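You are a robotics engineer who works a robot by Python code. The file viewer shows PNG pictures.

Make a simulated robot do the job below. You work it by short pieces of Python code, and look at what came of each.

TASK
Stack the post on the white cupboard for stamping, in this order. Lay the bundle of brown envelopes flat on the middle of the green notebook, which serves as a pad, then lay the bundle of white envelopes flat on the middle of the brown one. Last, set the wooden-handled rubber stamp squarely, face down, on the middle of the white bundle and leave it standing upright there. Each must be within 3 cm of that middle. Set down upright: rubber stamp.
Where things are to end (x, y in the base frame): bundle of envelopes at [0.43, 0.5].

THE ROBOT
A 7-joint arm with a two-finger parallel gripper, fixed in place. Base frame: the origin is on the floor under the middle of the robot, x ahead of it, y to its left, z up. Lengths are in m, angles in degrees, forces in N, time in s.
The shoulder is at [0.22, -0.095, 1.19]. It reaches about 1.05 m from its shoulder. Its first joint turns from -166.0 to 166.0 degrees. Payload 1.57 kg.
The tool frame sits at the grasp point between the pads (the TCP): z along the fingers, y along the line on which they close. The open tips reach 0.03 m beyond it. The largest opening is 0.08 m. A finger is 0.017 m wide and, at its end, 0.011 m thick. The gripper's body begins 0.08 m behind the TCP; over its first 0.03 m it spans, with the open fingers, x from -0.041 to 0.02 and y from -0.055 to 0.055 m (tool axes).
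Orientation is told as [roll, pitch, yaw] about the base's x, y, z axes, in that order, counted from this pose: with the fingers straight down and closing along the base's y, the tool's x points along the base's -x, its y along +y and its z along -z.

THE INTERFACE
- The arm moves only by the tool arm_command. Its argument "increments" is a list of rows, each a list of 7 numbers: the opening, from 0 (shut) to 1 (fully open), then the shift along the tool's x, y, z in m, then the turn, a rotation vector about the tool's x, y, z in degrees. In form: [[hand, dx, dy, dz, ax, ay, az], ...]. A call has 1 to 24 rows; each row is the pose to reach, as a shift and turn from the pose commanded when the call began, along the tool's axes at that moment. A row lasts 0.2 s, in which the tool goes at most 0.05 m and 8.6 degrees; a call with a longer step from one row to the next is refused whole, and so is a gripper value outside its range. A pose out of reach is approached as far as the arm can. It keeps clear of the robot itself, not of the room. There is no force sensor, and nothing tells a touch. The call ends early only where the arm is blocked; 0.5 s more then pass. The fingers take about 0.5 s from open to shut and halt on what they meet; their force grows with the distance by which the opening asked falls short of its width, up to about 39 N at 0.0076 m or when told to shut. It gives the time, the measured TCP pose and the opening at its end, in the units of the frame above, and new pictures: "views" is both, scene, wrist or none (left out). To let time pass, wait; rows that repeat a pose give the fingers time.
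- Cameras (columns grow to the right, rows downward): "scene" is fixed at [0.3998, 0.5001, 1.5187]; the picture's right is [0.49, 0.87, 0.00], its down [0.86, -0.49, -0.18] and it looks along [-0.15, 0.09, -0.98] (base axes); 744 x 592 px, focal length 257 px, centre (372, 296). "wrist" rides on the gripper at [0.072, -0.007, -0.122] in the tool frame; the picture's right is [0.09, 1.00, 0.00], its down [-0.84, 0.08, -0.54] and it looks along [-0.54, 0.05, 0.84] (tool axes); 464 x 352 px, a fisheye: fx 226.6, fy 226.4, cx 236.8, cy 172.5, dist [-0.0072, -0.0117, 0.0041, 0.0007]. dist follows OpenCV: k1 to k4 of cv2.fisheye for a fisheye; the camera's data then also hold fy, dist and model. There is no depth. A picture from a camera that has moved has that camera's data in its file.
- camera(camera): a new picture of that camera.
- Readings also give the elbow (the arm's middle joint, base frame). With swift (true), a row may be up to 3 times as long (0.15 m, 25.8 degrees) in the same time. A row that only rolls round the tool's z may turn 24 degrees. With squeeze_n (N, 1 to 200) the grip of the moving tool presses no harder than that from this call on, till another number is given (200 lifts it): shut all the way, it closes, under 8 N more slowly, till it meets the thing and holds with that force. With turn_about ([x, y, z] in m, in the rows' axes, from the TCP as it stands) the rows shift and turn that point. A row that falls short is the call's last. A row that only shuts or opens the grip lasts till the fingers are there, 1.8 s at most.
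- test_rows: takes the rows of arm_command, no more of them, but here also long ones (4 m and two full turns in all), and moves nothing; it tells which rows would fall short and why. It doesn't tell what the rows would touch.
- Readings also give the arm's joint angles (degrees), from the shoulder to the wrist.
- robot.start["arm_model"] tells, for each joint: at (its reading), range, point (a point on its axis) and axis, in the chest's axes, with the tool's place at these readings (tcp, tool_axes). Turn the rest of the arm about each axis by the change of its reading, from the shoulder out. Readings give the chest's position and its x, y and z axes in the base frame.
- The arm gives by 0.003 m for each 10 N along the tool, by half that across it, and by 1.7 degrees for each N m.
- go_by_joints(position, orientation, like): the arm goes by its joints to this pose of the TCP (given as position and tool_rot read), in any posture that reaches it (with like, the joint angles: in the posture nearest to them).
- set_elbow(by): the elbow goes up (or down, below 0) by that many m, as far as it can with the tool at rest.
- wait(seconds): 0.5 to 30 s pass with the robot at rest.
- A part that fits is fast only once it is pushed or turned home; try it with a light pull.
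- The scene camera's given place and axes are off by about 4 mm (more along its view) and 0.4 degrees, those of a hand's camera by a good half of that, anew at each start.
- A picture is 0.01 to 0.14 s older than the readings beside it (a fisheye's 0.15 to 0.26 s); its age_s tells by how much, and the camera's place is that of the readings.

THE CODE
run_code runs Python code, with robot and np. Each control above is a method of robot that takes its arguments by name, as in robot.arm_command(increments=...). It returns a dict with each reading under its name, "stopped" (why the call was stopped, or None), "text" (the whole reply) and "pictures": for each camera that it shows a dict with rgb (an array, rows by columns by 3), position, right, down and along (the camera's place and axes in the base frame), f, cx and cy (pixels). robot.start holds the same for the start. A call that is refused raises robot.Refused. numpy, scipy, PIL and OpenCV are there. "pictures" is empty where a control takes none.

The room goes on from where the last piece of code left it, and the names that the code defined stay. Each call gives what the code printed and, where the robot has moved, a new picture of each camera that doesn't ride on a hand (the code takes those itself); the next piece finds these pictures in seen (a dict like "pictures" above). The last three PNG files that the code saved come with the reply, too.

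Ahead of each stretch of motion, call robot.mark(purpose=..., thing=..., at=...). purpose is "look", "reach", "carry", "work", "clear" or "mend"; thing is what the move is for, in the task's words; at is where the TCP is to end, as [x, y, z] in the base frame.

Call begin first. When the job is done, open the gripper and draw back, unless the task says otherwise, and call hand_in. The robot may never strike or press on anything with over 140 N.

Request:
begin()

```text
The code runs in /workdir/runs/start0.
time_s: 0.0
position: [0.1203, 0.558, 1.05]
tool_rot: [0.0, 0.0, 0.0]
finger_gap: 0.08
joint angles: [-101.2, 43.5, -4.0, 84.0, -13.2, 61.6, 79.6]
elbow: [0.1604, 0.2269, 1.4778]
chest position: [0.2221, 0.0007, 1.1892]
chest axes: [[1.0, 0.0004, -0.0005], [-0.0004, 1.0, -0.0009], [0.0005, 0.0009, 1.0]]
at 0 s; pictures: scene
```

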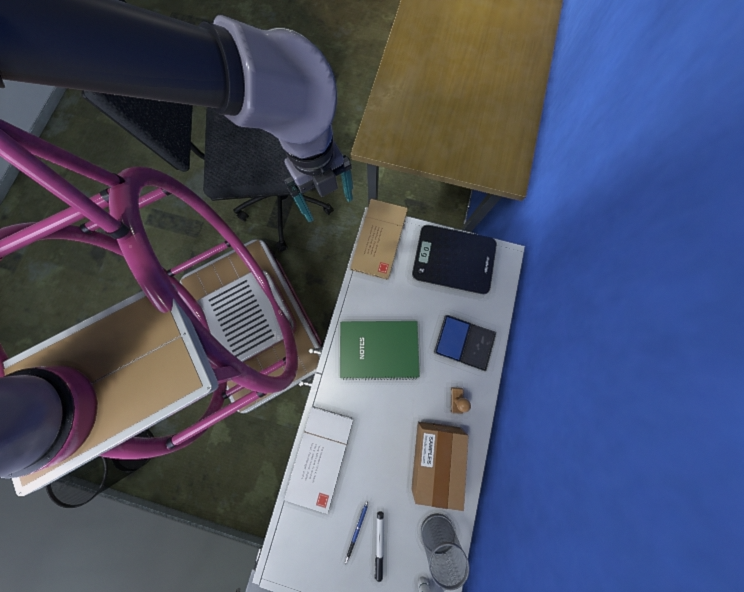

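```python
import numpy as np, cv2
from PIL import Image
s=robot.start
for k,v in s.items():
    if k!='pictures': print(k, v)
for k,p in s['pictures'].items():
    print(k,{a:(b if a!='rgb' else b.shape) for a,b in p.items()})
r=robot.camera(camera='wrist')
print(r.keys())
for k,p in r['pictures'].items():
    print(k,{a:(b if a!='rgb' else b.shape) for a,b in p.items()})
    Image.fromarray(p['rgb']).resize((928,704),Image.LANCZOS).save('w0.png')
sc=s['pictures']['scene']
im=Image.fromarray(sc['rgb'])
im.crop((250,180,550,400)).resize((1200,880),Image.LANCZOS).save('s0a.png')
im.crop((250,370,550,592)).resize((1200,888),Image.LANCZOS).save('s0b.png')
```

```text
stopped None
text time_s: 0.0
position: [0.1203, 0.558, 1.05]
tool_rot: [0.0, 0.0, 0.0]
finger_gap: 0.08
joint angles: [-101.2, 43.5, -4.0, 84.0, -13.2, 61.6, 79.6]
elbow: [0.1604, 0.2269, 1.4778]
chest position: [0.2221, 0.0007, 1.1892]
chest axes: [[1.0, 0.0004, -0.0005], [-0.0004, 1.0, -0.0009], [0.0005, 0.0009, 1.0]]
time_s 0.0
position [0.1203, 0.558, 1.05]
tool_rot [0.0, 0.0, 0.0]
finger_gap 0.08
joint angles [-101.2, 43.5, -4.0, 84.0, -13.2, 61.6, 79.6]
elbow [0.1604, 0.2269, 1.4778]
chest position [0.2221, 0.0007, 1.1892]
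chest axes [[1.0, 0.0004, -0.0005], [-0.0004, 1.0, -0.0009], [0.0005, 0.0009, 1.0]]
arm_model {'at': [-101.22, 43.48, -3.98, 83.96, -13.16, 61.64, 79.6], 'range': [[-164.0, 164.0], [-84.0, 118.0], [-147.0, 147.0], [2.0, 147.0], [-164.0, 164.0], [-164.0, 164.0], [-172.0, 172.0]], 'point': [[-0.0005, -0.0959, -0.1495], [-0.0006, -0.096, 0.0005], [-0.0181, -0.0081, 0.0952], [-0.0619, 0.2264, 0.2882], [-0.0777, 0.3481, 0.2458], [-0.1002, 0.5554, 0.087], [-0.1002, 0.5555, 0.017]], 'axis': [[0.0005, 0.0009, -1.0], [-0.9809, -0.1947, -0.0007], [-0.1343, 0.6744, 0.7261], [-0.9883, -0.1447, -0.0485], [-0.0861, 0.7911, -0.6056], [-0.8516, 0.1565, -0.5003], [0.0004, 0.0009, -1.0]], 'slides': [False, False, False, False, False, False, False], 'tcp': [-0.1002, 0.5556, -0.138], 'tool_axes': [[-1.0, -0.0003, -0.0004], [-0.0003, 1.0, 0.0009], [0.0004, 0.0009, -1.0]]}
scene {'position': array([0.3998, 0.5001, 1.5187]), 'right': array([0.4931, 0.87  , 0.    ]), 'down': array([ 0.8564, -0.4853, -0.1763]), 'along': array([-0.1534,  0.0869, -0.9843]), 'f': 256.9, 'cx': 372.0, 'cy': 296.0, 'age_s': 0.118, 'rgb': (592, 744, 3)}
wrist {'position': array([0.0496, 0.55  , 1.1729]), 'right': array([-9.190e-02,  9.958e-01, -8.000e-04]), 'down': array([0.8374, 0.0778, 0.5411]), 'along': array([ 0.5388,  0.0491, -0.841 ]), 'f': 226.6, 'cx': 236.8, 'cy': 172.5, 'fy': 226.4, 'dist': array([-0.0072, -0.0117,  0.0041,  0.0007]), 'model': 'fisheye', 'age_s': 0.191, 'rgb': (352, 464, 3)}
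dict_keys(['stopped', 'text', 'taken', 'pictures'])
wrist {'position': array([0.0496, 0.55  , 1.1729]), 'right': array([-9.190e-02,  9.958e-01, -8.000e-04]), 'down': array([0.8374, 0.0778, 0.5411]), 'along': array([ 0.5388,  0.0491, -0.841 ]), 'f': 226.6, 'cx': 236.8, 'cy': 172.5, 'fy': 226.4, 'dist': array([-0.0072, -0.0117,  0.0041,  0.0007]), 'model': 'fisheye', 'age_s': 0.191, 'rgb': (352, 464, 3)}
at 0 s; pictures: w0.png, s0a.png, s0b.png
```

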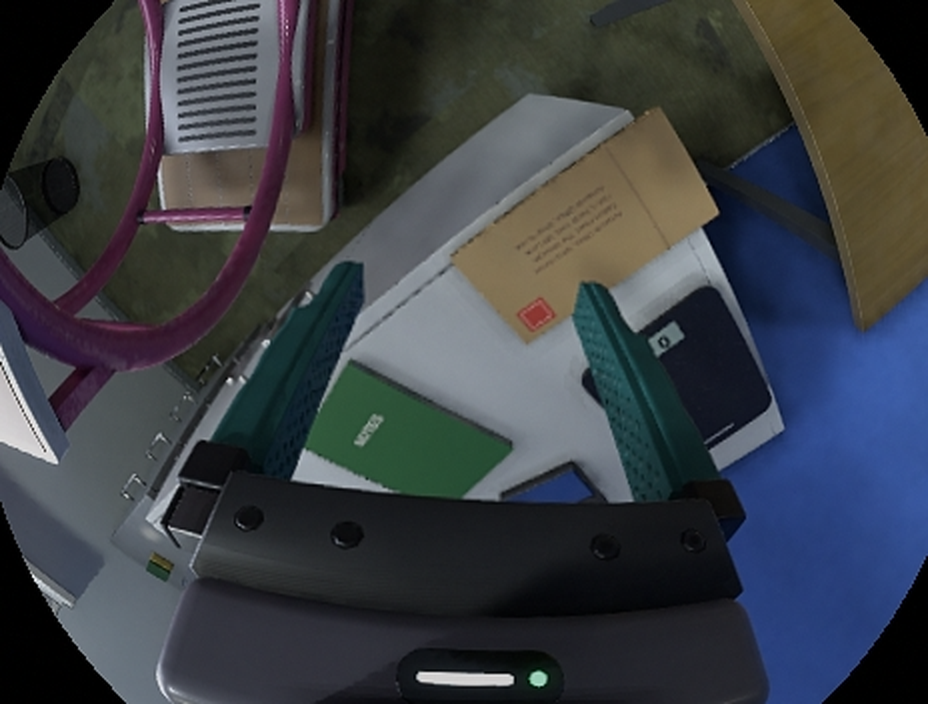

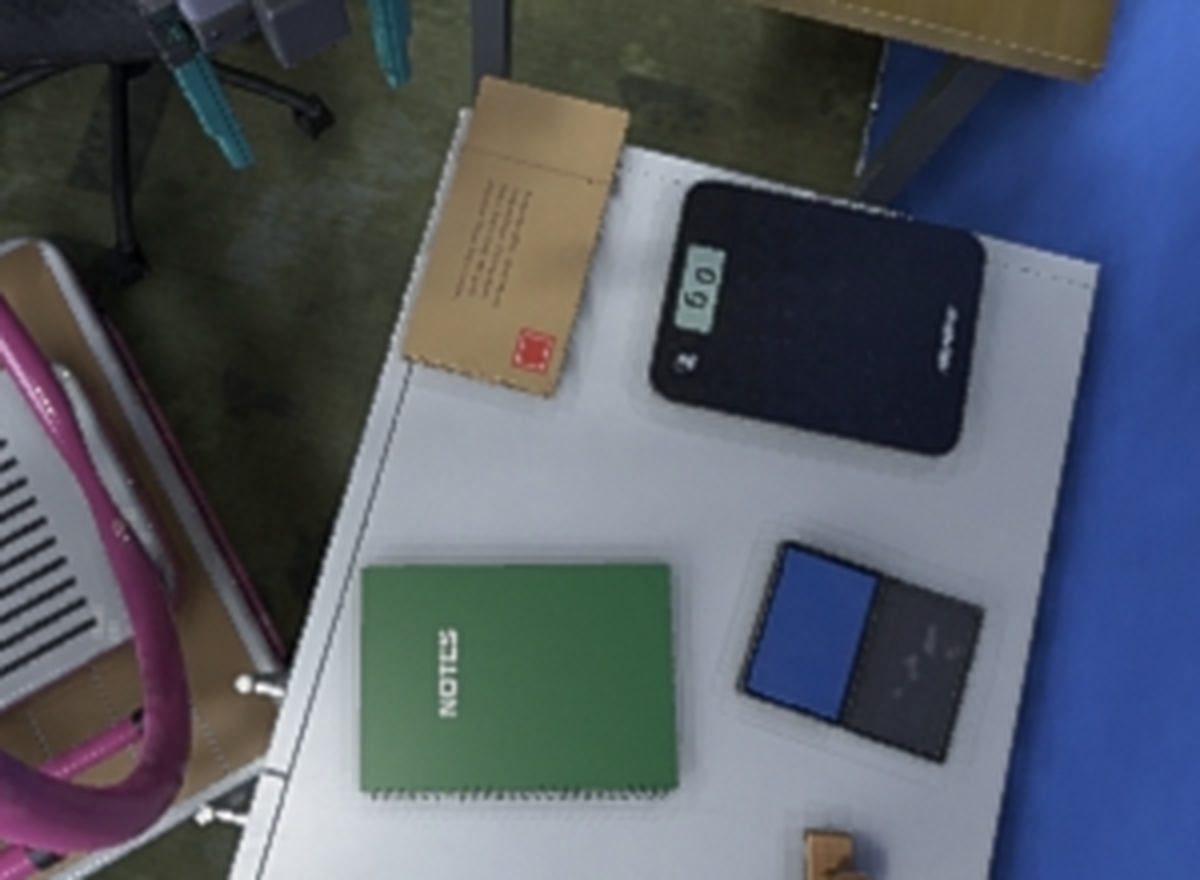

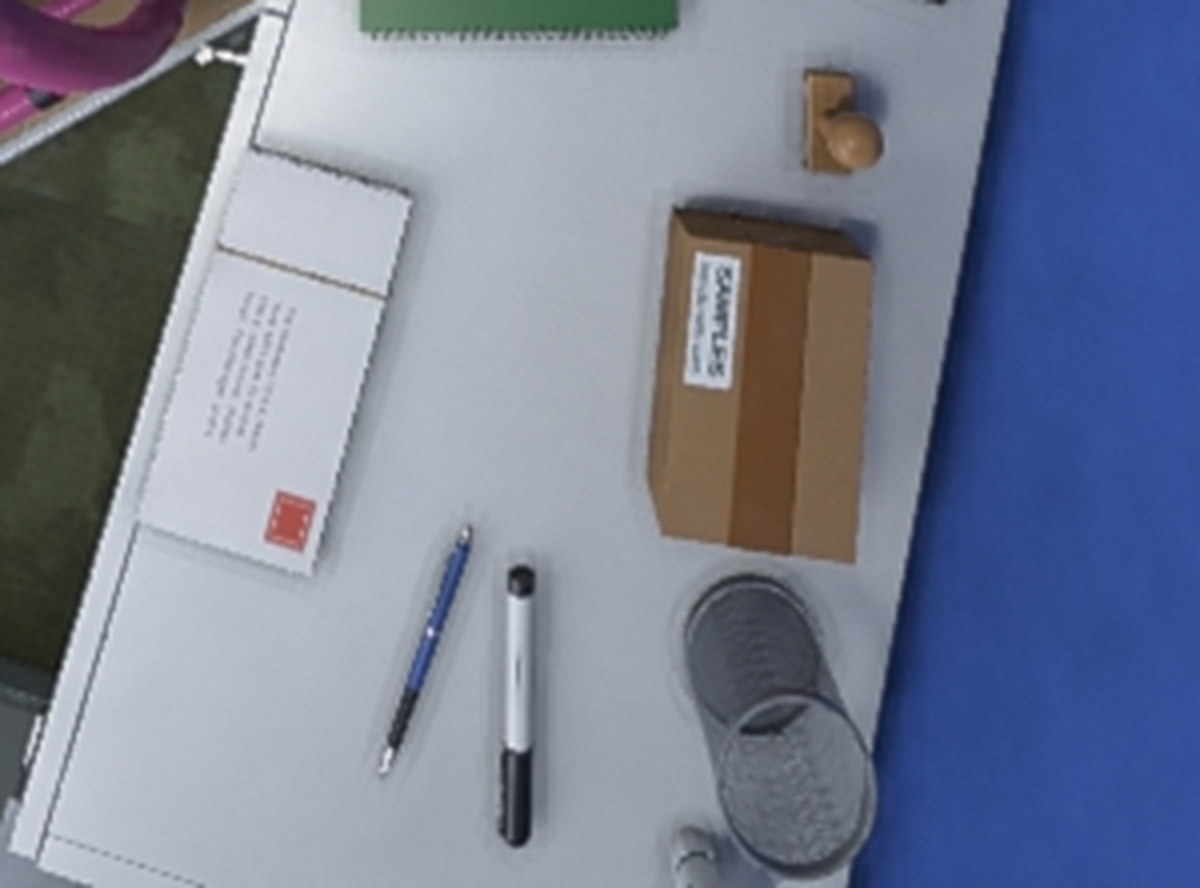

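```python
sc0=s['pictures']['scene']; w0=r['pictures']['wrist']
def ray(p,u,v):
    if p.get('model')=='fisheye':
        K=np.array([[p['f'],0,p['cx']],[0,p['fy'],p['cy']],[0,0,1.]])
        x=(u-p['cx'])/p['f']; y=(v-p['cy'])/p['fy']
        td=np.hypot(x,y); t=td; k=p['dist']
        for _ in range(20):
            t=td/(1+k[0]*t**2+k[1]*t**4+k[2]*t**6+k[3]*t**8)
        d=np.array([np.sin(t)*x/max(td,1e-9),np.sin(t)*y/max(td,1e-9),np.cos(t)])
    else:
        d=np.array([(u-p['cx'])/p['f'],(v-p['cy'])/p['f'],1.])
    d=d[0]*p['right']+d[1]*p['down']+d[2]*p['along']
    return np.array(p['position']),d/np.linalg.norm(d)
def proj(p,X):
    d=np.array(X)-p['position']; x,y,z=d@p['right'],d@p['down'],d@p['along']
    if p.get('model')=='fisheye':
        rr=np.hypot(x,y); t=np.arctan2(rr,z); k=p['dist']; td=t*(1+k[0]*t**2+k[1]*t**4+k[2]*t**6+k[3]*t**8)
        return np.array([p['cx']+p['f']*td*x/rr,p['cy']+p['fy']*td*y/rr])
    return np.array([p['cx']+p['f']*x/z,p['cy']+p['f']*y/z])
def onz(p,u,v,z):
    o,d=ray(p,u,v); return o+d*(z-o[2])/d[2]
def tri(*obs):
    A=np.zeros((3,3));b=np.zeros(3);rs=[]
    for p,u,v in obs:
        o,d=ray(p,u,v); M=np.eye(3)-np.outer(d,d);A+=M;b+=M@o;rs.append((M,o))
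    X=np.linalg.solve(A,b)
    return X,[np.linalg.norm(M@(X-o)) for M,o in rs]
np.set_printoptions(precision=4,suppress=True)
def crop(p,box,k,name,grid=10):
    from PIL import ImageDraw
    im=Image.fromarray(p['rgb']).crop(box).resize(((box[2]-box[0])*k,(box[3]-box[1])*k),Image.BICUBIC)
    d=ImageDraw.Draw(im)
    if grid:
        for x in range((box[0]//grid+1)*grid,box[2],grid):
            X=(x-box[0]+.5)*k; d.line([X,0,X,8],fill='yellow'); d.text((X+2,8),str(x),fill='yellow')
        for y in range((box[1]//grid+1)*grid,box[3],grid):
            Y=(y-box[1]+.5)*k; d.line([0,Y,8,Y],fill='yellow'); d.text((10,Y-4),str(y),fill='yellow')
    im.save(name); return im
A=lambda x,y:(250+x/4-.5,180+y/4-.5)
B=lambda x,y:(250+x/4-.5,370+y/4-.5)
W=lambda x,y:(x/2-.5,y/2-.5)
pairs={'br_FL':(A(484,75),W(660,107)),'br_BL':(A(629,112),W(719,214)),'br_BR':(A(552,396),W(527,343)),'br_FR':(A(404,357),W(451,256)),
'stampmark':(A(534,350),W(537,314)),'nb1':(A(363,568),W(351,361)),'nb2':(A(668,564),W(512,444)),'cupBL':(A(1100,264),W(785,430)),'cupFL':(A(463,110),W(632,112)),'ink':(A(787,541),W(574,461))}
for k,(a,b) in pairs.items():
    print(k,*tri((sc0,*a),(w0,*b)))
crop(w0,(200,30,400,200),6,'w0a.png')
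crop(sc0,(335,190,435,290),10,'s0a.png')
crop(sc0,(270,395,370,525),8,'s0b.png')
```

```text
br_FL [0.0394 0.6958 0.8294] [np.float64(0.004531494790336733), np.float64(0.004531494790337048)]
br_BL [0.1162 0.7735 0.8262] [np.float64(0.005239341116668438), np.float64(0.005239341116668261)]
br_BR [0.2689 0.6216 0.8187] [np.float64(0.002646721100299454), np.float64(0.0026467211002993304)]
br_FR [0.1913 0.5453 0.8146] [np.float64(0.00259741249617654), np.float64(0.0025974124961765373)]
stampmark [0.235  0.6256 0.8236] [np.float64(0.003377670198731655), np.float64(0.0033776701987313995)]
nb1 [0.3087 0.4513 0.8137] [np.float64(0.00043727366328447635), np.float64(0.00043727366328439536)]
nb2 [0.4095 0.6303 0.8108] [np.float64(0.004975492085092508), np.float64(0.0049754920850922845)]
cupBL [0.3808 1.0156 0.8081] [np.float64(0.006506701760480659), np.float64(0.006506701760480718)]
cupFL [0.0493 0.6744 0.8187] [np.float64(0.0017080038128254923), np.float64(0.0017080038128256718)]
ink [0.4371 0.7108 0.8077] [np.float64(0.005121419379842363), np.float64(0.0051214193798423124)]
at 0 s; pictures: w0a.png, s0a.png, s0b.png
```

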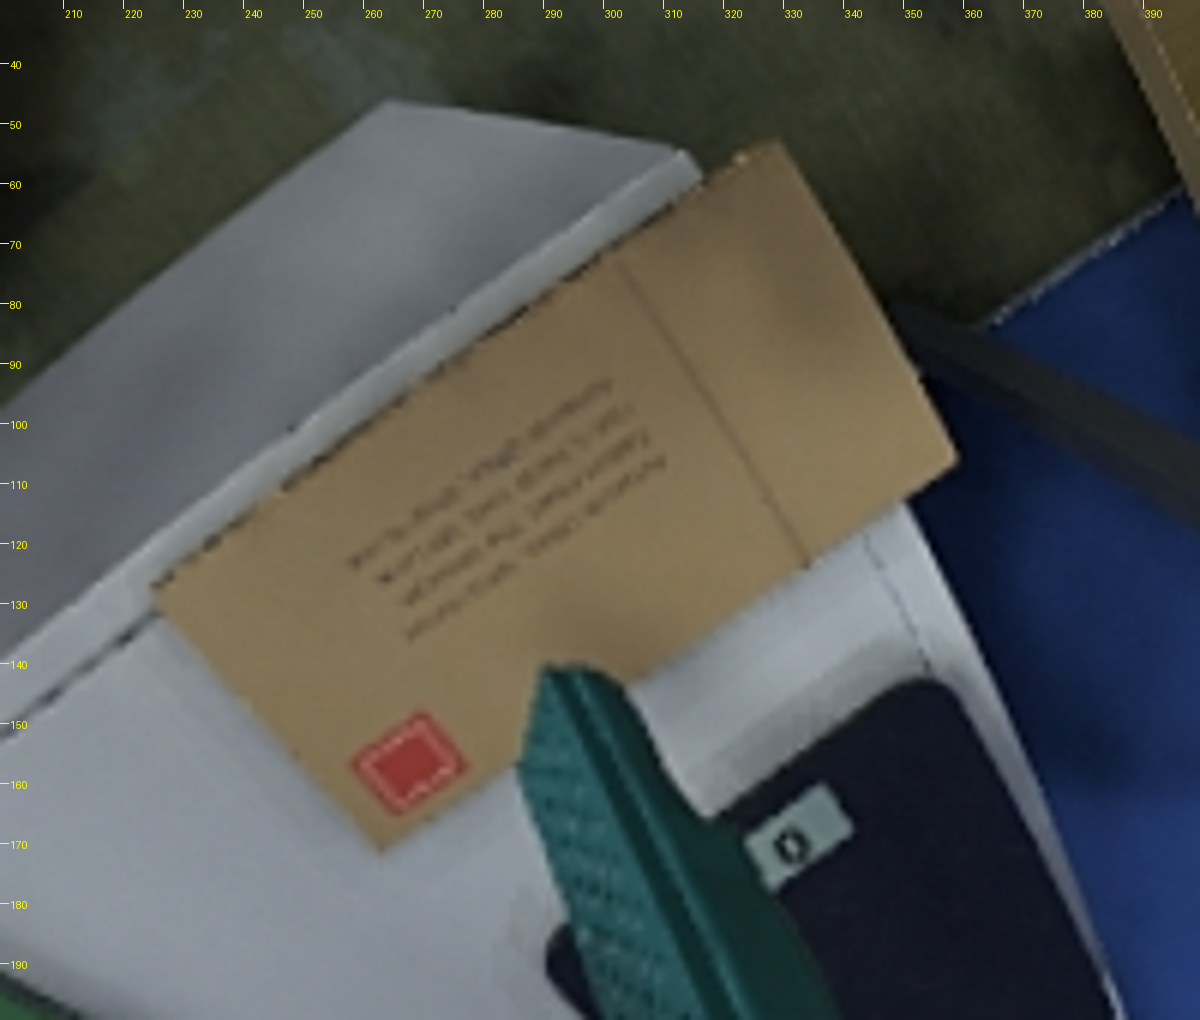

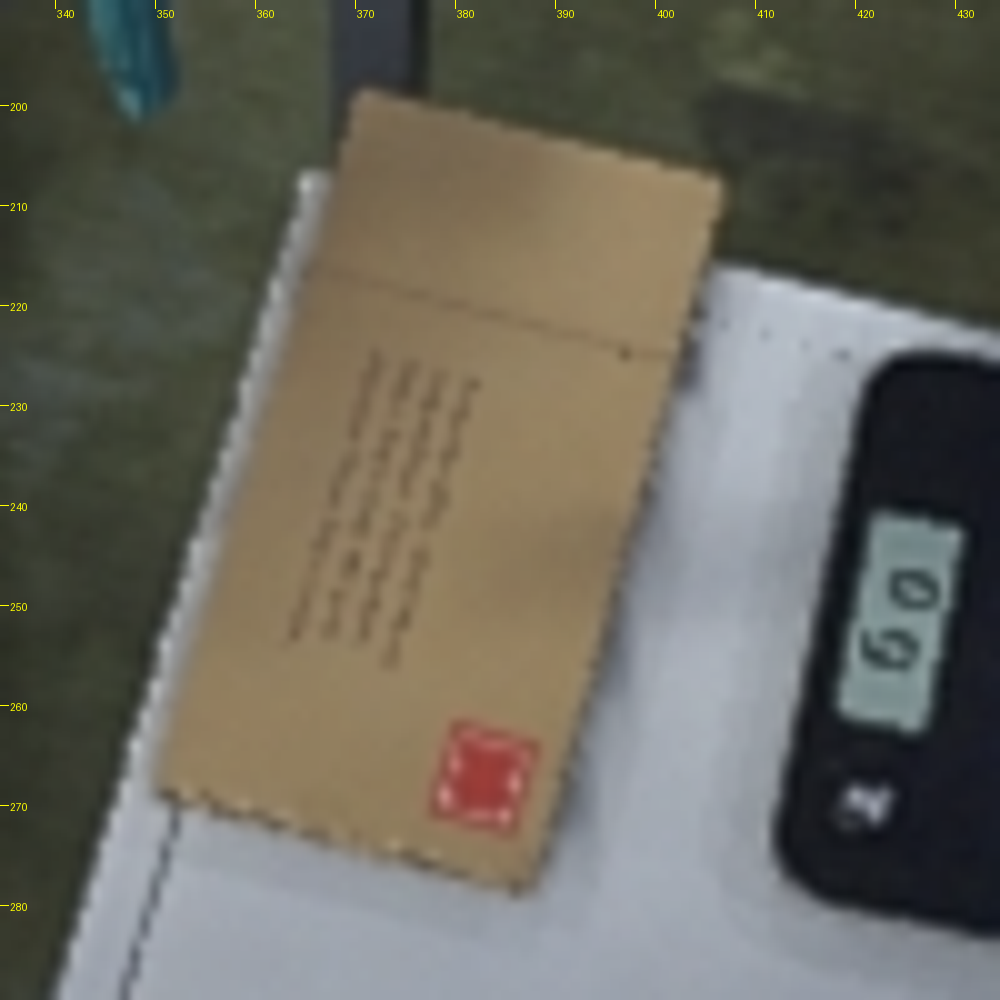

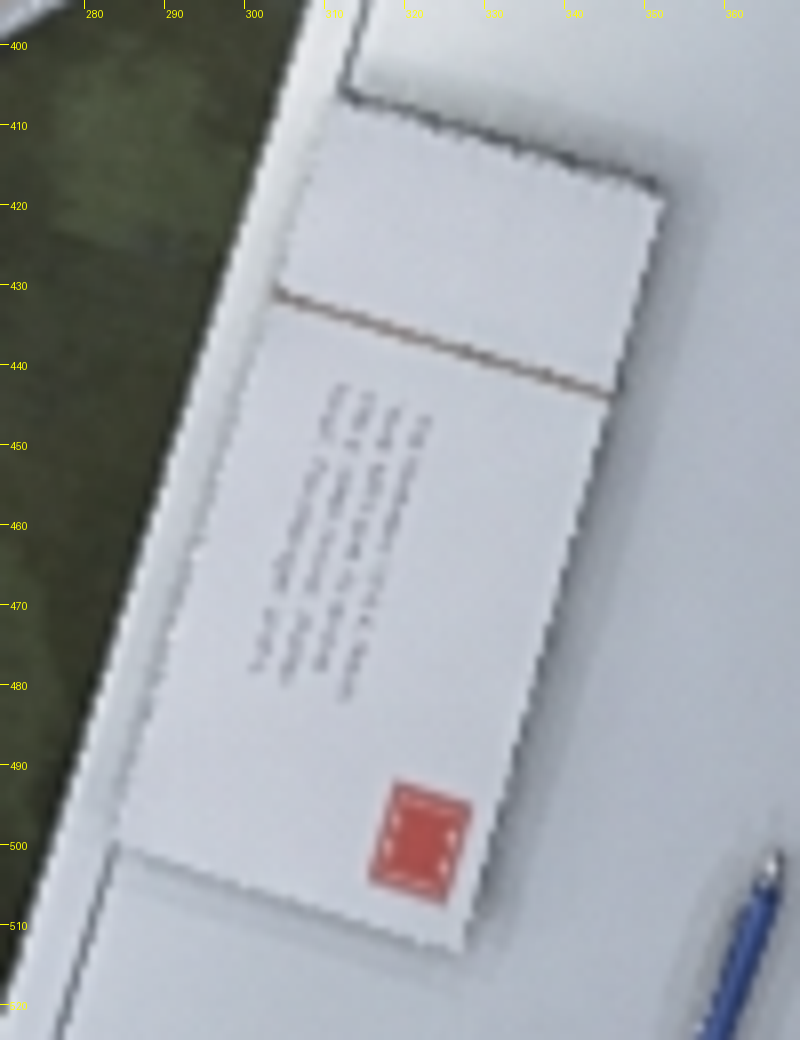

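```python
br_s=[(370.2,198.2),(407,207.3),(387.8,279.2),(350.2,269.2)]
br_w=[(329.2,52.7),(359.3,106.3),(262.8,171.7),(224.3,127.3)]
wh_s=[(312.2,407),(352.7,418.7),(327.3,513),(283.8,500)]
nb_s=[A(363,568),A(668,564),A(679,789),A(362,791)]
def rep(P):
    P=np.array(P); print(P); print(' sides',[round(np.linalg.norm(P[(i+1)%4]-P[i]),4) for i in range(4)],'ang',[round(np.degrees(np.arctan2(*(P[(i+1)%4]-P[i])[[1,0]])),1) for i in range(4)],'c',P.mean(0))
for z in (0.80,0.815):
    print('z',z)
    rep([onz(sc0,*q,z) for q in br_s]); rep([onz(w0,*q,z) for q in br_w]); rep([onz(sc0,*q,z) for q in wh_s]); rep([onz(sc0,*q,z) for q in nb_s])
def ortho(p,z,x0,x1,y0,y1,res=0.001,name=None,R=np.eye(2),o=(0,0)):
    xs=np.arange(x0,x1,res); ys=np.arange(y1,y0,-res)
    X,Y=np.meshgrid(xs,ys); XY=np.stack([X,Y],-1)@R.T+np.array(o)
    d=np.concatenate([XY,np.full(X.shape+(1,),z)],-1)-p['position']
    x,y,zz=d@p['right'],d@p['down'],d@p['along']
    if p.get('model')=='fisheye':
        rr=np.hypot(x,y); t=np.arctan2(rr,zz); k=p['dist']; td=t*(1+k[0]*t**2+k[1]*t**4+k[2]*t**6+k[3]*t**8)
        u=p['cx']+p['f']*td*x/rr; v=p['cy']+p['fy']*td*y/rr
    else: u=p['cx']+p['f']*x/zz; v=p['cy']+p['f']*y/zz
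    im=cv2.remap(p['rgb'],u.astype('f4'),v.astype('f4'),cv2.INTER_CUBIC)
    step=0.1 if (x1-x0)>0.5 else 0.02
    for gx in np.arange(np.ceil(x0/step)*step,x1,step):
        c=int(round((gx-x0)/res)); cv2.line(im,(c,0),(c,12),(255,255,0),1); cv2.putText(im,'%.2f'%gx,(c+2,22),0,0.35,(255,255,0))
        for gy in np.arange(np.ceil(y0/step)*step,y1,step):
            rr_=int(round((y1-gy)/res)); cv2.circle(im,(c,rr_),1,(255,0,0),-1)
    for gy in np.arange(np.ceil(y0/step)*step,y1,step):
        c=int(round((y1-gy)/res)); cv2.line(im,(0,c),(12,c),(255,255,0),1); cv2.putText(im,'%.2f'%gy,(14,c+4),0,0.35,(255,255,0))
    if name: Image.fromarray(im).save(name)
    return im
ortho(sc0,0.805,-0.4,1.1,-0.3,1.2,0.0013,'o.png');
```

```text
z 0.8
[[0.0214 0.7082 0.8   ]
 [0.1026 0.7904 0.8   ]
 [0.2675 0.6273 0.8   ]
 [0.1881 0.5475 0.8   ]]
 sides [np.float64(0.1155), np.float64(0.232), np.float64(0.1126), np.float64(0.2315)] ang [np.float64(45.4), np.float64(-44.7), np.float64(-134.9), np.float64(136.0)] c [0.1449 0.6683 0.8   ]
[[0.0392 0.7024 0.8   ]
 [0.1219 0.7846 0.8   ]
 [0.2819 0.6224 0.8   ]
 [0.1964 0.5412 0.8   ]]
 sides [np.float64(0.1166), np.float64(0.2279), np.float64(0.1179), np.float64(0.2252)] ang [np.float64(44.8), np.float64(-45.4), np.float64(-136.5), np.float64(134.3)] c [0.1599 0.6627 0.8   ]
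[[0.4688 0.2796 0.8   ]
 [0.5468 0.3587 0.8   ]
 [0.7069 0.1992 0.8   ]
 [0.6282 0.1184 0.8   ]]
 sides [np.float64(0.1111), np.float64(0.2259), np.float64(0.1128), np.float64(0.2268)] ang [np.float64(45.4), np.float64(-44.9), np.float64(-134.2), np.float64(134.7)] c [0.5877 0.239  0.8   ]
[[0.307  0.4507 0.8   ]
 [0.4096 0.6374 0.8   ]
 [0.5425 0.5653 0.8   ]
 [0.4385 0.3792 0.8   ]]
 sides [np.float64(0.213), np.float64(0.1512), np.float64(0.2132), np.float64(0.1497)] ang [np.float64(61.2), np.float64(-28.5), np.float64(-119.2), np.float64(151.5)] c [0.4244 0.5082 0.8   ]
z 0.815
[[0.0293 0.7038 0.815 ]
 [0.1088 0.7843 0.815 ]
 [0.2703 0.6246 0.815 ]
 [0.1925 0.5465 0.815 ]]
 sides [np.float64(0.1131), np.float64(0.2271), np.float64(0.1102), np.float64(0.2267)] ang [np.float64(45.4), np.float64(-44.7), np.float64(-134.9), np.float64(136.0)] c [0.1502 0.6648 0.815 ]
[[0.0396 0.6963 0.815 ]
 [0.119  0.7752 0.815 ]
 [0.2726 0.6195 0.815 ]
 [0.1905 0.5416 0.815 ]]
 sides [np.float64(0.1119), np.float64(0.2187), np.float64(0.1132), np.float64(0.2161)] ang [np.float64(44.8), np.float64(-45.4), np.float64(-136.5), np.float64(134.3)] c [0.1554 0.6581 0.815 ]
[[0.4674 0.2842 0.815 ]
 [0.5438 0.3616 0.815 ]
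 [0.7005 0.2055 0.815 ]
 [0.6235 0.1263 0.815 ]]
 sides [np.float64(0.1087), np.float64(0.2212), np.float64(0.1104), np.float64(0.222)] ang [np.float64(45.4), np.float64(-44.9), np.float64(-134.2), np.float64(134.7)] c [0.5838 0.2444 0.815 ]
[[0.309  0.4518 0.815 ]
 [0.4094 0.6346 0.815 ]
 [0.5396 0.564  0.815 ]
 [0.4377 0.3817 0.815 ]]
 sides [np.float64(0.2086), np.float64(0.1481), np.float64(0.2088), np.float64(0.1466)] ang [np.float64(61.2), np.float64(-28.5), np.float64(-119.2), np.float64(151.5)] c [0.4239 0.508  0.815 ]
at 0 s; pictures: o.png
```

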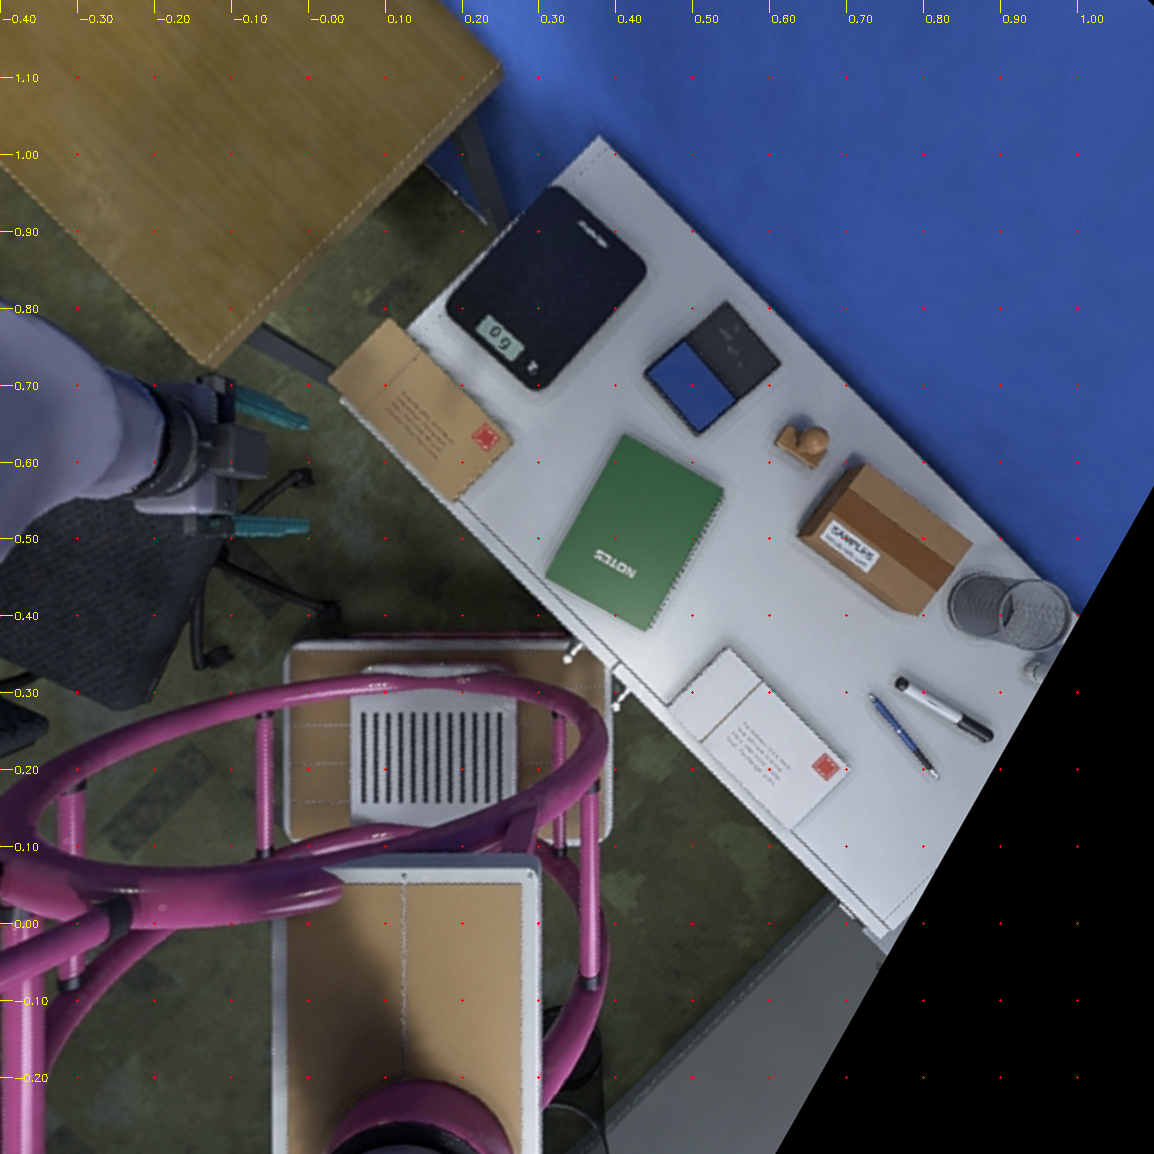

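```python
crop(w0,(130,110,330,270),6,'a.png')
crop(w0,(0,0,200,260),5,'b.png',grid=20)
crop(sc0,(0,100,340,520),3,'c.png',grid=20)
```

```text
at 0 s; pictures: a.png, b.png, c.png
```

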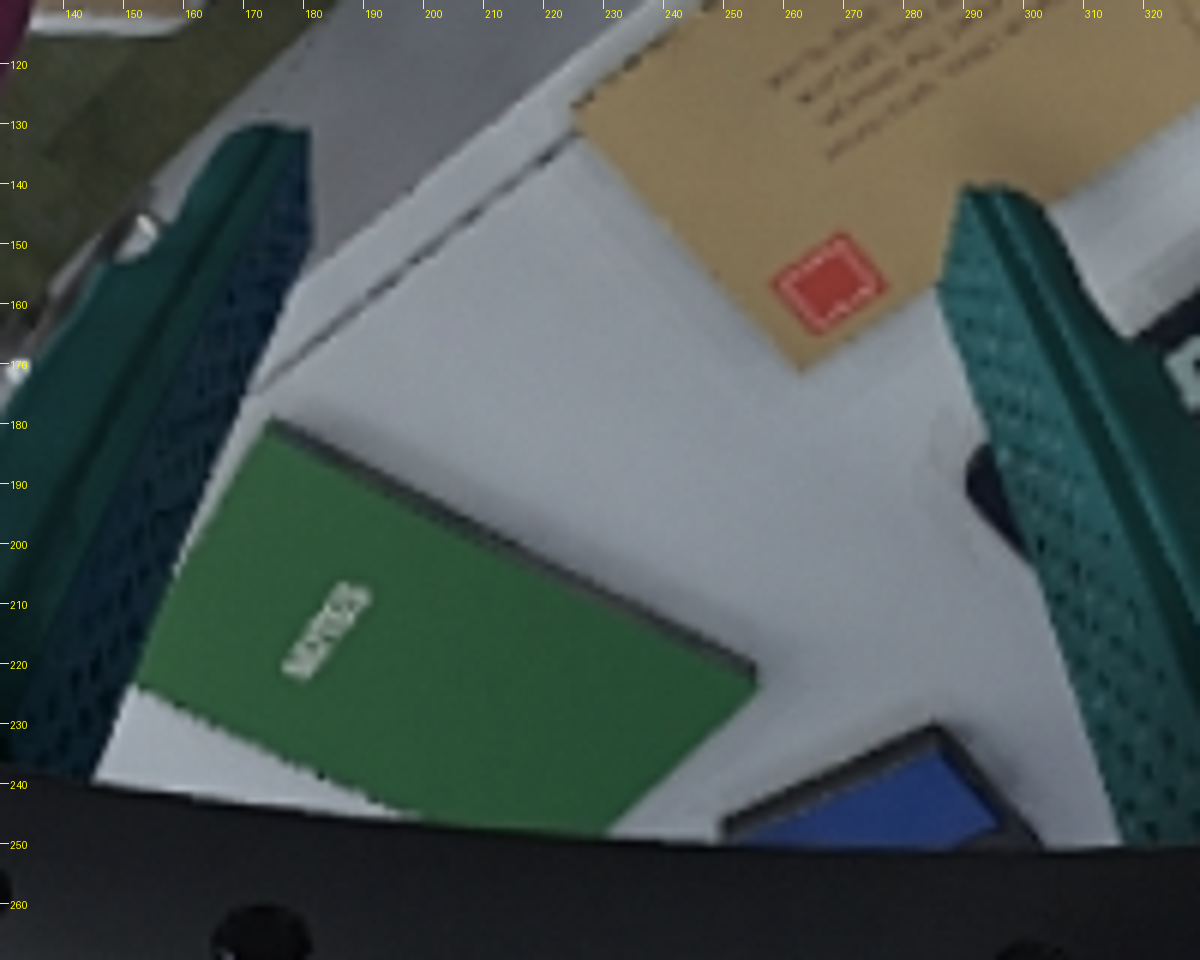

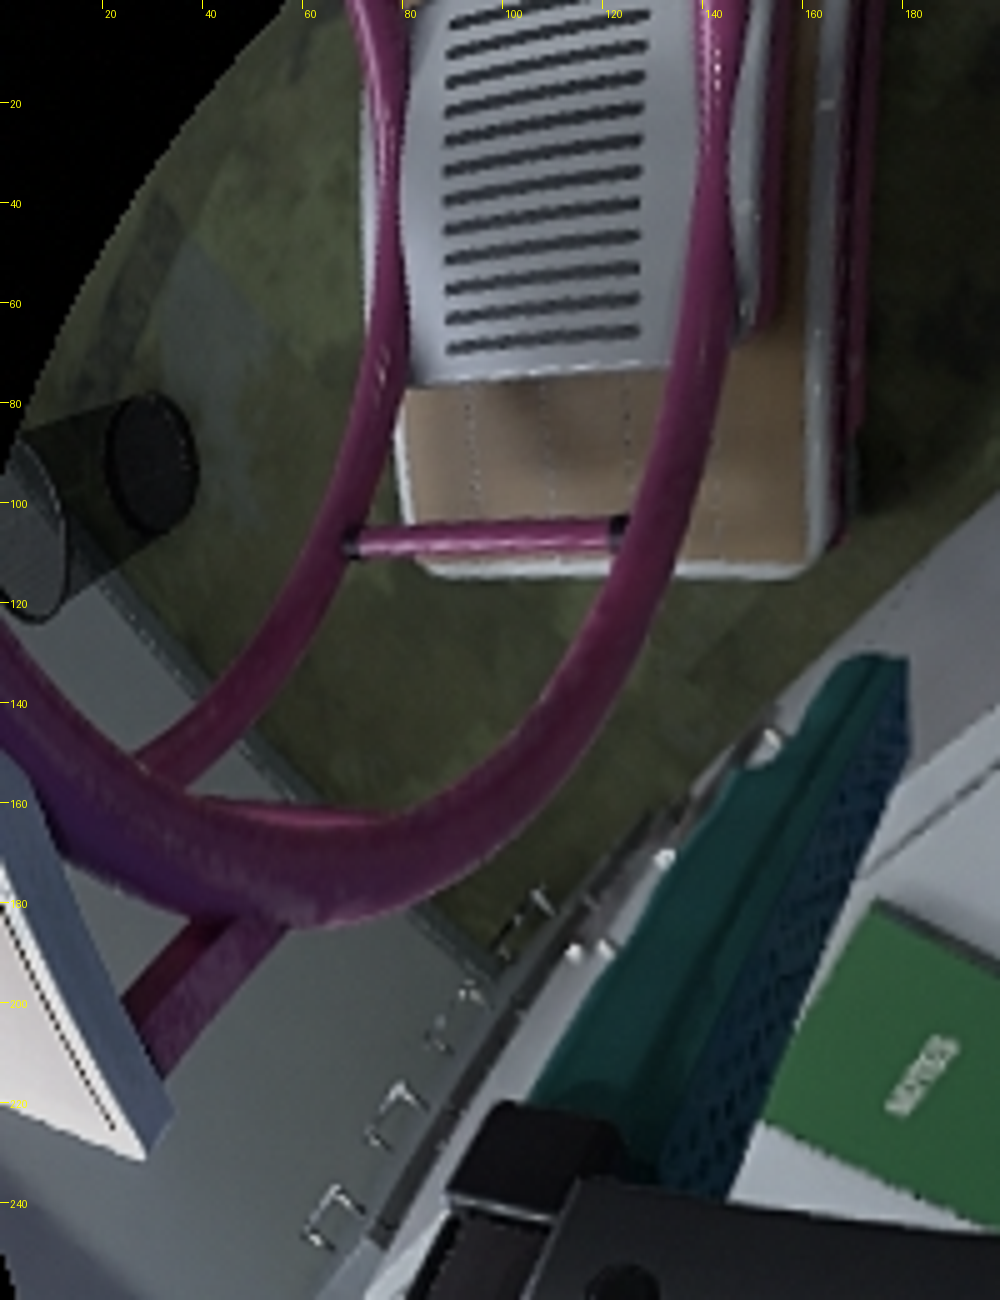

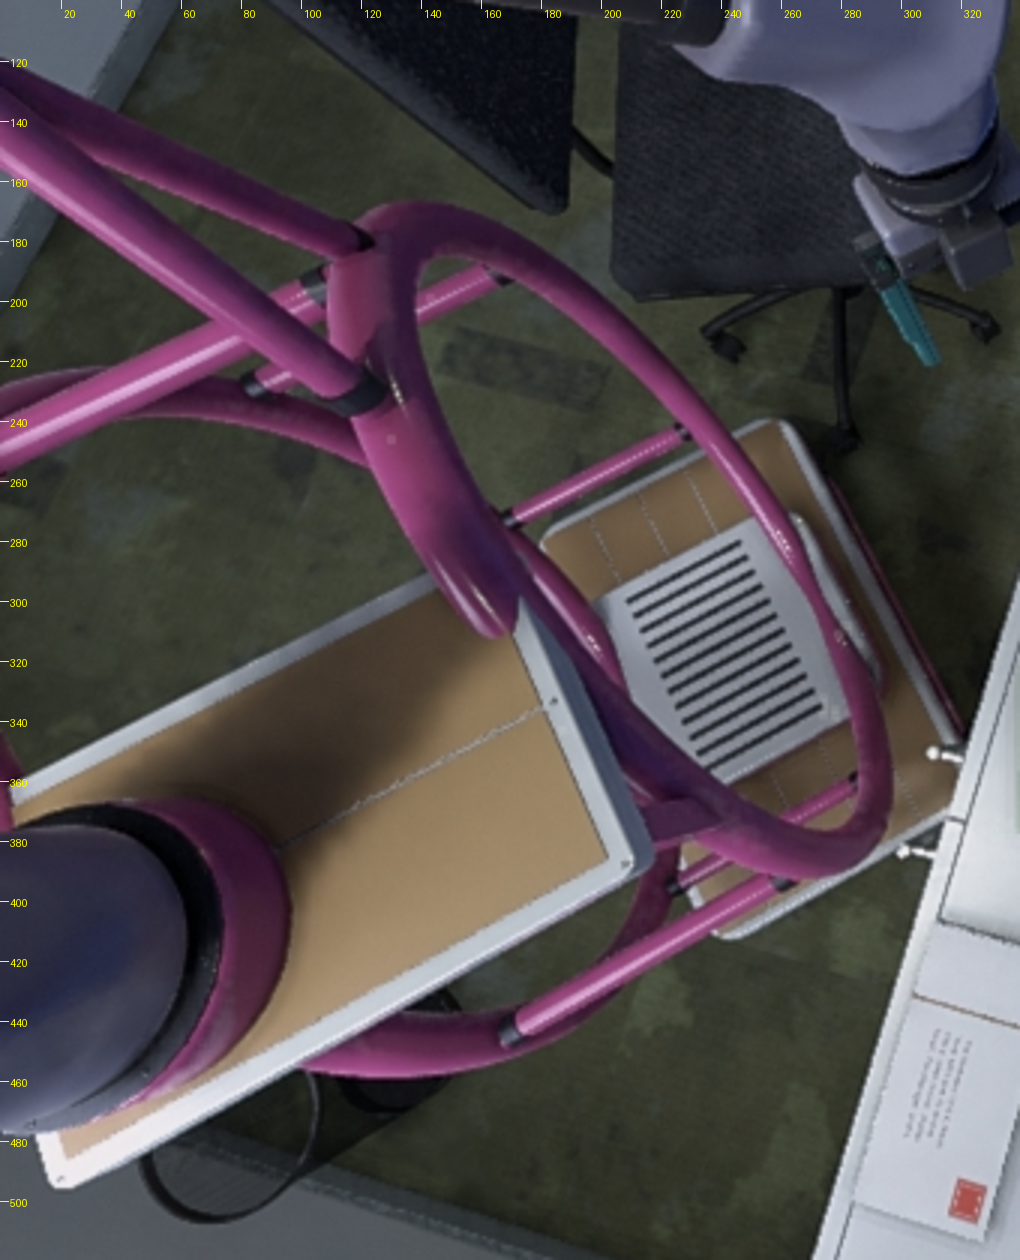

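```python
print('bar end L',*tri((sc0,285,358.5),(w0,124,105)))
print('bar end R',*tri((sc0,223,396),(w0,69,108.5)))
print('shelf corner',*tri((sc0,211,391),(w0,28,231)))
print('base corner',*tri((sc0,242,412),(w0,85,113)))
def onplane(p,u,v,n,c):
    o,d=ray(p,u,v); n=np.array(n,float); return o+d*(c-n@o)/(n@d)
for yy in (0.16,):
  for q in [(290,350),(291,365),(286,382),(272,387),(255,381),(235,365),(215,345),(195,318),(170,285),(280,315),(260,275),(235,238),(200,200)]:
    print(q,onplane(sc0,*q,(0,1,0),yy))
  for q in [(142,20),(140,60),(132,100),(116,135),(90,165),(62,176),(30,162),(5,138)]:
    print('w',q,onplane(w0,*q,(0,1,0),yy))
# notebook thickness
for top,bot in [((215,201.8),(216.2,198.7)),((250,220.7),(251.5,218))]:
    P=onz(w0,*top,0.812); n=np.array([-0.875,0.484,0]); Q=onplane(w0,*bot,n,n@P); print(P,Q)
# fingers in tool frame
from scipy.spatial.transform import Rotation as Ro
R0=np.diag([-1.,1,-1])
def Rof(rpy): return Ro.from_euler('xyz',rpy,degrees=True).as_matrix()@R0
def intool(p,res):
    R=Rof(res['tool_rot']); t=np.array(res['position']); q=dict(p)
    q['position']=R.T@(p['position']-t)
    for k in('right','down','along'): q[k]=R.T@p[k]
    return q
wt=intool(w0,s); print(wt['position'],wt['right'],wt['down'],wt['along'])
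for q in [(181,131),(174,130),(167,133),(159,147),(154,152),(147,153),(130,179),(106,219),(290,140),(297,141),(303,146),(312,162),(317,167),(329,180),(352,225),(360,240)]:
    print(q,onplane(wt,*q,(1,0,0),0.0085))
print(onplane(wt,181.5,149,(1,0,0),-0.0085),onplane(wt,285.7,157,(1,0,0),-0.0085))
```

```text
bar end L [0.2787 0.1482 0.4102] [np.float64(0.00036518709578204413), np.float64(0.0003651870957819788)]
bar end R [ 0.2871 -0.1433  0.4028] [np.float64(0.0005049850183183056), np.float64(0.0005049850183184904)]
shelf corner [0.3273 0.1835 0.9984] [np.float64(0.00039723803121308177), np.float64(0.00039723803121300354)]
base corner [ 0.379  -0.2096  0.2023] [np.float64(0.001391391440844191), np.float64(0.0013913914408440885)]
(290, 350) [0.2479 0.16   0.3324]
(291, 365) [0.3154 0.16   0.4145]
(286, 382) [0.3703 0.16   0.5513]
(272, 387) [0.3661 0.16   0.6784]
(255, 381) [0.3313 0.16   0.7641]
(235, 365) [0.2749 0.16   0.8272]
(215, 345) [0.2154 0.16   0.8744]
(195, 318) [0.1421 0.16   0.9053]
(170, 285) [0.0589 0.16   0.9424]
(280, 315) [0.0517 0.16   0.2169]
(260, 275) [-0.1902  0.16    0.2135]
(235, 238) [-0.3754  0.16    0.3178]
(200, 200) [-0.4699  0.16    0.5247]
w (142, 20) [-0.0501  0.16    0.2571]
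w (140, 60) [0.1229 0.16   0.2675]
w (132, 100) [0.273  0.16   0.3607]
w (116, 135) [0.3537 0.16   0.5194]
w (90, 165) [0.3648 0.16   0.7016]
w (62, 176) [0.3206 0.16   0.8248]
w (30, 162) [0.2344 0.16   0.9048]
w (5, 138) [0.1608 0.16   0.9471]
[0.3575 0.5325 0.812 ] [0.3584 0.5342 0.8004]
[0.4059 0.6123 0.812 ] [0.4083 0.6166 0.8005]
[ 0.0707 -0.008  -0.1229] [0.0919 0.9958 0.0008] [-0.8374  0.0778 -0.5411] [-0.5388  0.0491  0.841 ]
(181, 131) [ 0.0085 -0.0418  0.0225]
(174, 130) [ 0.0085 -0.0472  0.0236]
(167, 133) [ 0.0085 -0.0507  0.0177]
(159, 147) [ 0.0085 -0.0498 -0.004 ]
(154, 152) [ 0.0085 -0.0509 -0.0106]
(147, 153) [ 0.0085 -0.0547 -0.0124]
(130, 179) [ 0.0085 -0.0545 -0.0392]
(106, 219) [ 0.0085 -0.0544 -0.0674]
(290, 140) [0.0085 0.0359 0.0228]
(297, 141) [0.0085 0.0412 0.0224]
(303, 146) [0.0085 0.0438 0.0148]
(312, 162) [ 0.0085  0.0439 -0.0073]
(317, 167) [ 0.0085  0.0455 -0.0129]
(329, 180) [ 0.0085  0.0487 -0.0261]
(352, 225) [ 0.0085  0.0483 -0.0611]
(360, 240) [ 0.0085  0.0488 -0.07  ]
[-0.0085 -0.0429  0.0276] [-0.0085  0.0372  0.0283]
at 0 s; pictures: none, as the robot has not moved
```

```python
from scipy.optimize import least_squares
am=s['arm_model']; Cp=np.array(s['chest position']); Ca=np.array(s['chest axes']).T
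q0=np.array(am['at']); PT=np.array(am['point']); AX=np.array(am['axis']); AX/=np.linalg.norm(AX,axis=1)[:,None]; RG=np.array(am['range'])
T0=np.array(am['tcp']); TA=np.array(am['tool_axes']).T
def fk(q,pts=False):
    R=np.eye(3); t=np.zeros(3); P=[]
    for i in range(7):
        P.append(Cp+Ca@(R@PT[i]+t))
        Ri=Ro.from_rotvec(AX[i]*np.radians(q[i]-q0[i])).as_matrix()
        t=t+R@(PT[i]-Ri@PT[i]); R=R@Ri
    p=Cp+Ca@(R@T0+t); Rt=Ca@R@TA
    return (p,Rt,np.array(P)) if pts else (p,Rt)
print(fk(q0,True))
def ik(p,R,qi,w=0.002):
    def f(q):
        a,b=fk(q); return np.r_[(a-p)*100,Ro.from_matrix(b.T@R).as_rotvec()*30,w*(q-qi)]
    r_=least_squares(f,np.clip(qi,RG[:,0]+1e-3,RG[:,1]-1e-3),bounds=(RG[:,0],RG[:,1]))
    a,b=fk(r_.x); return r_.x,np.linalg.norm(a-p),np.degrees(np.linalg.norm(Ro.from_matrix(b.T@R).as_rotvec()))
def side(h,pitch=0,cam='L',roll=0):
    # fingers along heading h, pitched down; closing line upright; camera (tool +x) on the left or right
    h_,p_=np.radians([h,pitch]); z=np.array([np.cos(h_)*np.cos(p_),np.sin(h_)*np.cos(p_),-np.sin(p_)])
    x=np.array([-np.sin(h_),np.cos(h_),0])*(1 if cam=='L' else -1); y=np.cross(z,x)
    return np.stack([x,y,z],1)@Ro.from_euler('z',roll,degrees=True).as_matrix()
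U=np.array([1,-1,0])/2**.5; V=np.array([1,1,0])/2**.5; Z=np.array([0,0,1.])
uv=lambda u,v,z:u*U+v*V+z*Z
touv=lambda P:np.array([np.asarray(P)@U,np.asarray(P)@V,np.asarray(P)[...,2]]).T
for h in (25,35,45,55,65):
  for cam in 'LR':
    q,e,ea=ik(uv(-0.463,0.525,0.812),side(h,0,cam),q0); print(h,cam,q.round(0),round(e,4),round(ea,1),fk(q,True)[2][[3,5]].round(3).tolist())
```

```text
(array([0.1216, 0.5561, 1.0508]), array([[-1.    , -0.0007, -0.0001],
       [-0.0007,  1.    ,  0.    ],
       [ 0.0001,  0.    , -1.    ]]), array([[ 0.2216, -0.0953,  1.0398],
       [ 0.2215, -0.0953,  1.1898],
       [ 0.2041, -0.0073,  1.2844],
       [ 0.1603,  0.2273,  1.4772],
       [ 0.1444,  0.349 ,  1.4347],
       [ 0.1217,  0.5561,  1.2758],
       [ 0.1217,  0.5562,  1.2058]]))
25 L [-124.  118. -114.   11.   -2.  100.  172.] 0.0367 5.2 [[0.032, 0.251, 1.003], [-0.135, 0.558, 0.837]]
25 R [-123.  112.  -44.   11.  -75.  101.   -2.] 0.0367 5.3 [[0.032, 0.251, 1.003], [-0.135, 0.558, 0.837]]
35 L [-120.  118. -147.    6.   27.   97.  172.] 0.0183 2.5 [[0.039, 0.261, 1.016], [-0.134, 0.555, 0.832]]
35 R [-123.  113.  -50.   11.  -69.   93.    3.] 0.0142 2.0 [[0.035, 0.248, 0.995], [-0.13, 0.553, 0.822]]
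45 L [-112.  104.   23.   31.   86. -102.   74.] 0.0 0.0 [[0.056, 0.282, 1.046], [-0.115, 0.539, 0.812]]
45 R [-130.  109.  -50.   31.  -69.   75.   20.] 0.0 0.0 [[-0.017, 0.231, 1.025], [-0.115, 0.54, 0.812]]
55 L [-118.   96.   -4.   49.   95.  -86.   84.] 0.0 0.0 [[0.021, 0.283, 1.104], [-0.085, 0.514, 0.812]]
55 R [-137.  106.  -51.   49.  -75.   58.   41.] 0.0 0.0 [[-0.058, 0.209, 1.049], [-0.085, 0.514, 0.812]]
65 L [-123.   93.  -16.   60.   88.  -75.   94.] 0.0 0.0 [[-0.007, 0.271, 1.125], [-0.051, 0.495, 0.812]]
65 R [-141.  106.  -55.   60.  -85.   46.   63.] 0.0 0.0 [[-0.078, 0.188, 1.048], [-0.051, 0.495, 0.812]]
at 0 s; pictures: none, as the robot has not moved
```

```python
from scipy.spatial.transform import Slerp
cmd={'p':np.array(s['position']),'R':Rof(s['tool_rot']),'g':1.0}
def rows_of(poses):
    out=[]
    for p,R,g in poses:
        out.append([float(np.clip(g,0,1))]+(cmd['R'].T@(p-cmd['p'])).tolist()+Ro.from_matrix(cmd['R'].T@R).as_rotvec(degrees=True).tolist())
    return out
def chain(c):
    return [(np.array([0.03,0.60,0.93]),side(60,45,c),1),
     (uv(-0.468,0.45,0.812),side(48,0,c),1),(uv(-0.468,0.52,0.812),side(48,0,c),1),(uv(-0.468,0.52,0.9),side(48,0,c),1),
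     (np.array([0.25,0.5,0.93]),side(100,10,c),1),(np.array([0.425,0.395,0.87]),side(154,25,c),1),(np.array([0.43,0.395,0.87]),side(154,75,c),1),
     (uv(0.24,0.66,0.90),side(135,90,c),1),(uv(0.24,0.66,0.835),side(135,90,c),1),(uv(0.24,0.6,0.835),side(135,90,c),1),(uv(0.28,0.5,0.92),side(100,50,c),1),
     (uv(0.28,0.43,0.812),side(75,0,c),1),(uv(0.25,0.48,0.812),side(75,0,c),1),(uv(0.25,0.5,0.92),side(75,0,c),1),
     (np.array([0.43,0.4,0.94]),side(40,10,c),1),(np.array([0.38,0.53,0.89]),side(1,25,c),1),(np.array([0.38,0.53,0.89]),side(1,75,c),1),(np.array([0.635,0.62,0.87]),side(20,70,c),1)]
for c in 'LR':
    print(c, robot.test_rows(increments=rows_of(chain(c)))['text'])
    print(c, robot.test_rows(increments=rows_of(chain(c)[:3]))['text'])
```

```text
L would fall short: row 2, 3, 4, 5, 6, 7, 15, 16, 17, 18 (row 2: joint 5, 7 at its end (1 is at the shoulder); short by 0.124 m and 44.0 degrees; another posture of the arm reaches the last pose)
L would fall short: row 2, 3 (row 2: joint 5, 7 at its end (1 is at the shoulder); short by 0.124 m and 44.0 degrees; another posture of the arm reaches the last pose)
R would fall short: row 5, 6, 7, 8, 9, 10, 11, 12, 13, 14, 15, 16, 17, 18 (row 5: the arm is stretched; short by 0.251 m and 274.0 degrees; another posture of the arm reaches the last pose)
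R every row is in reach
at 0 s; pictures: scene
```

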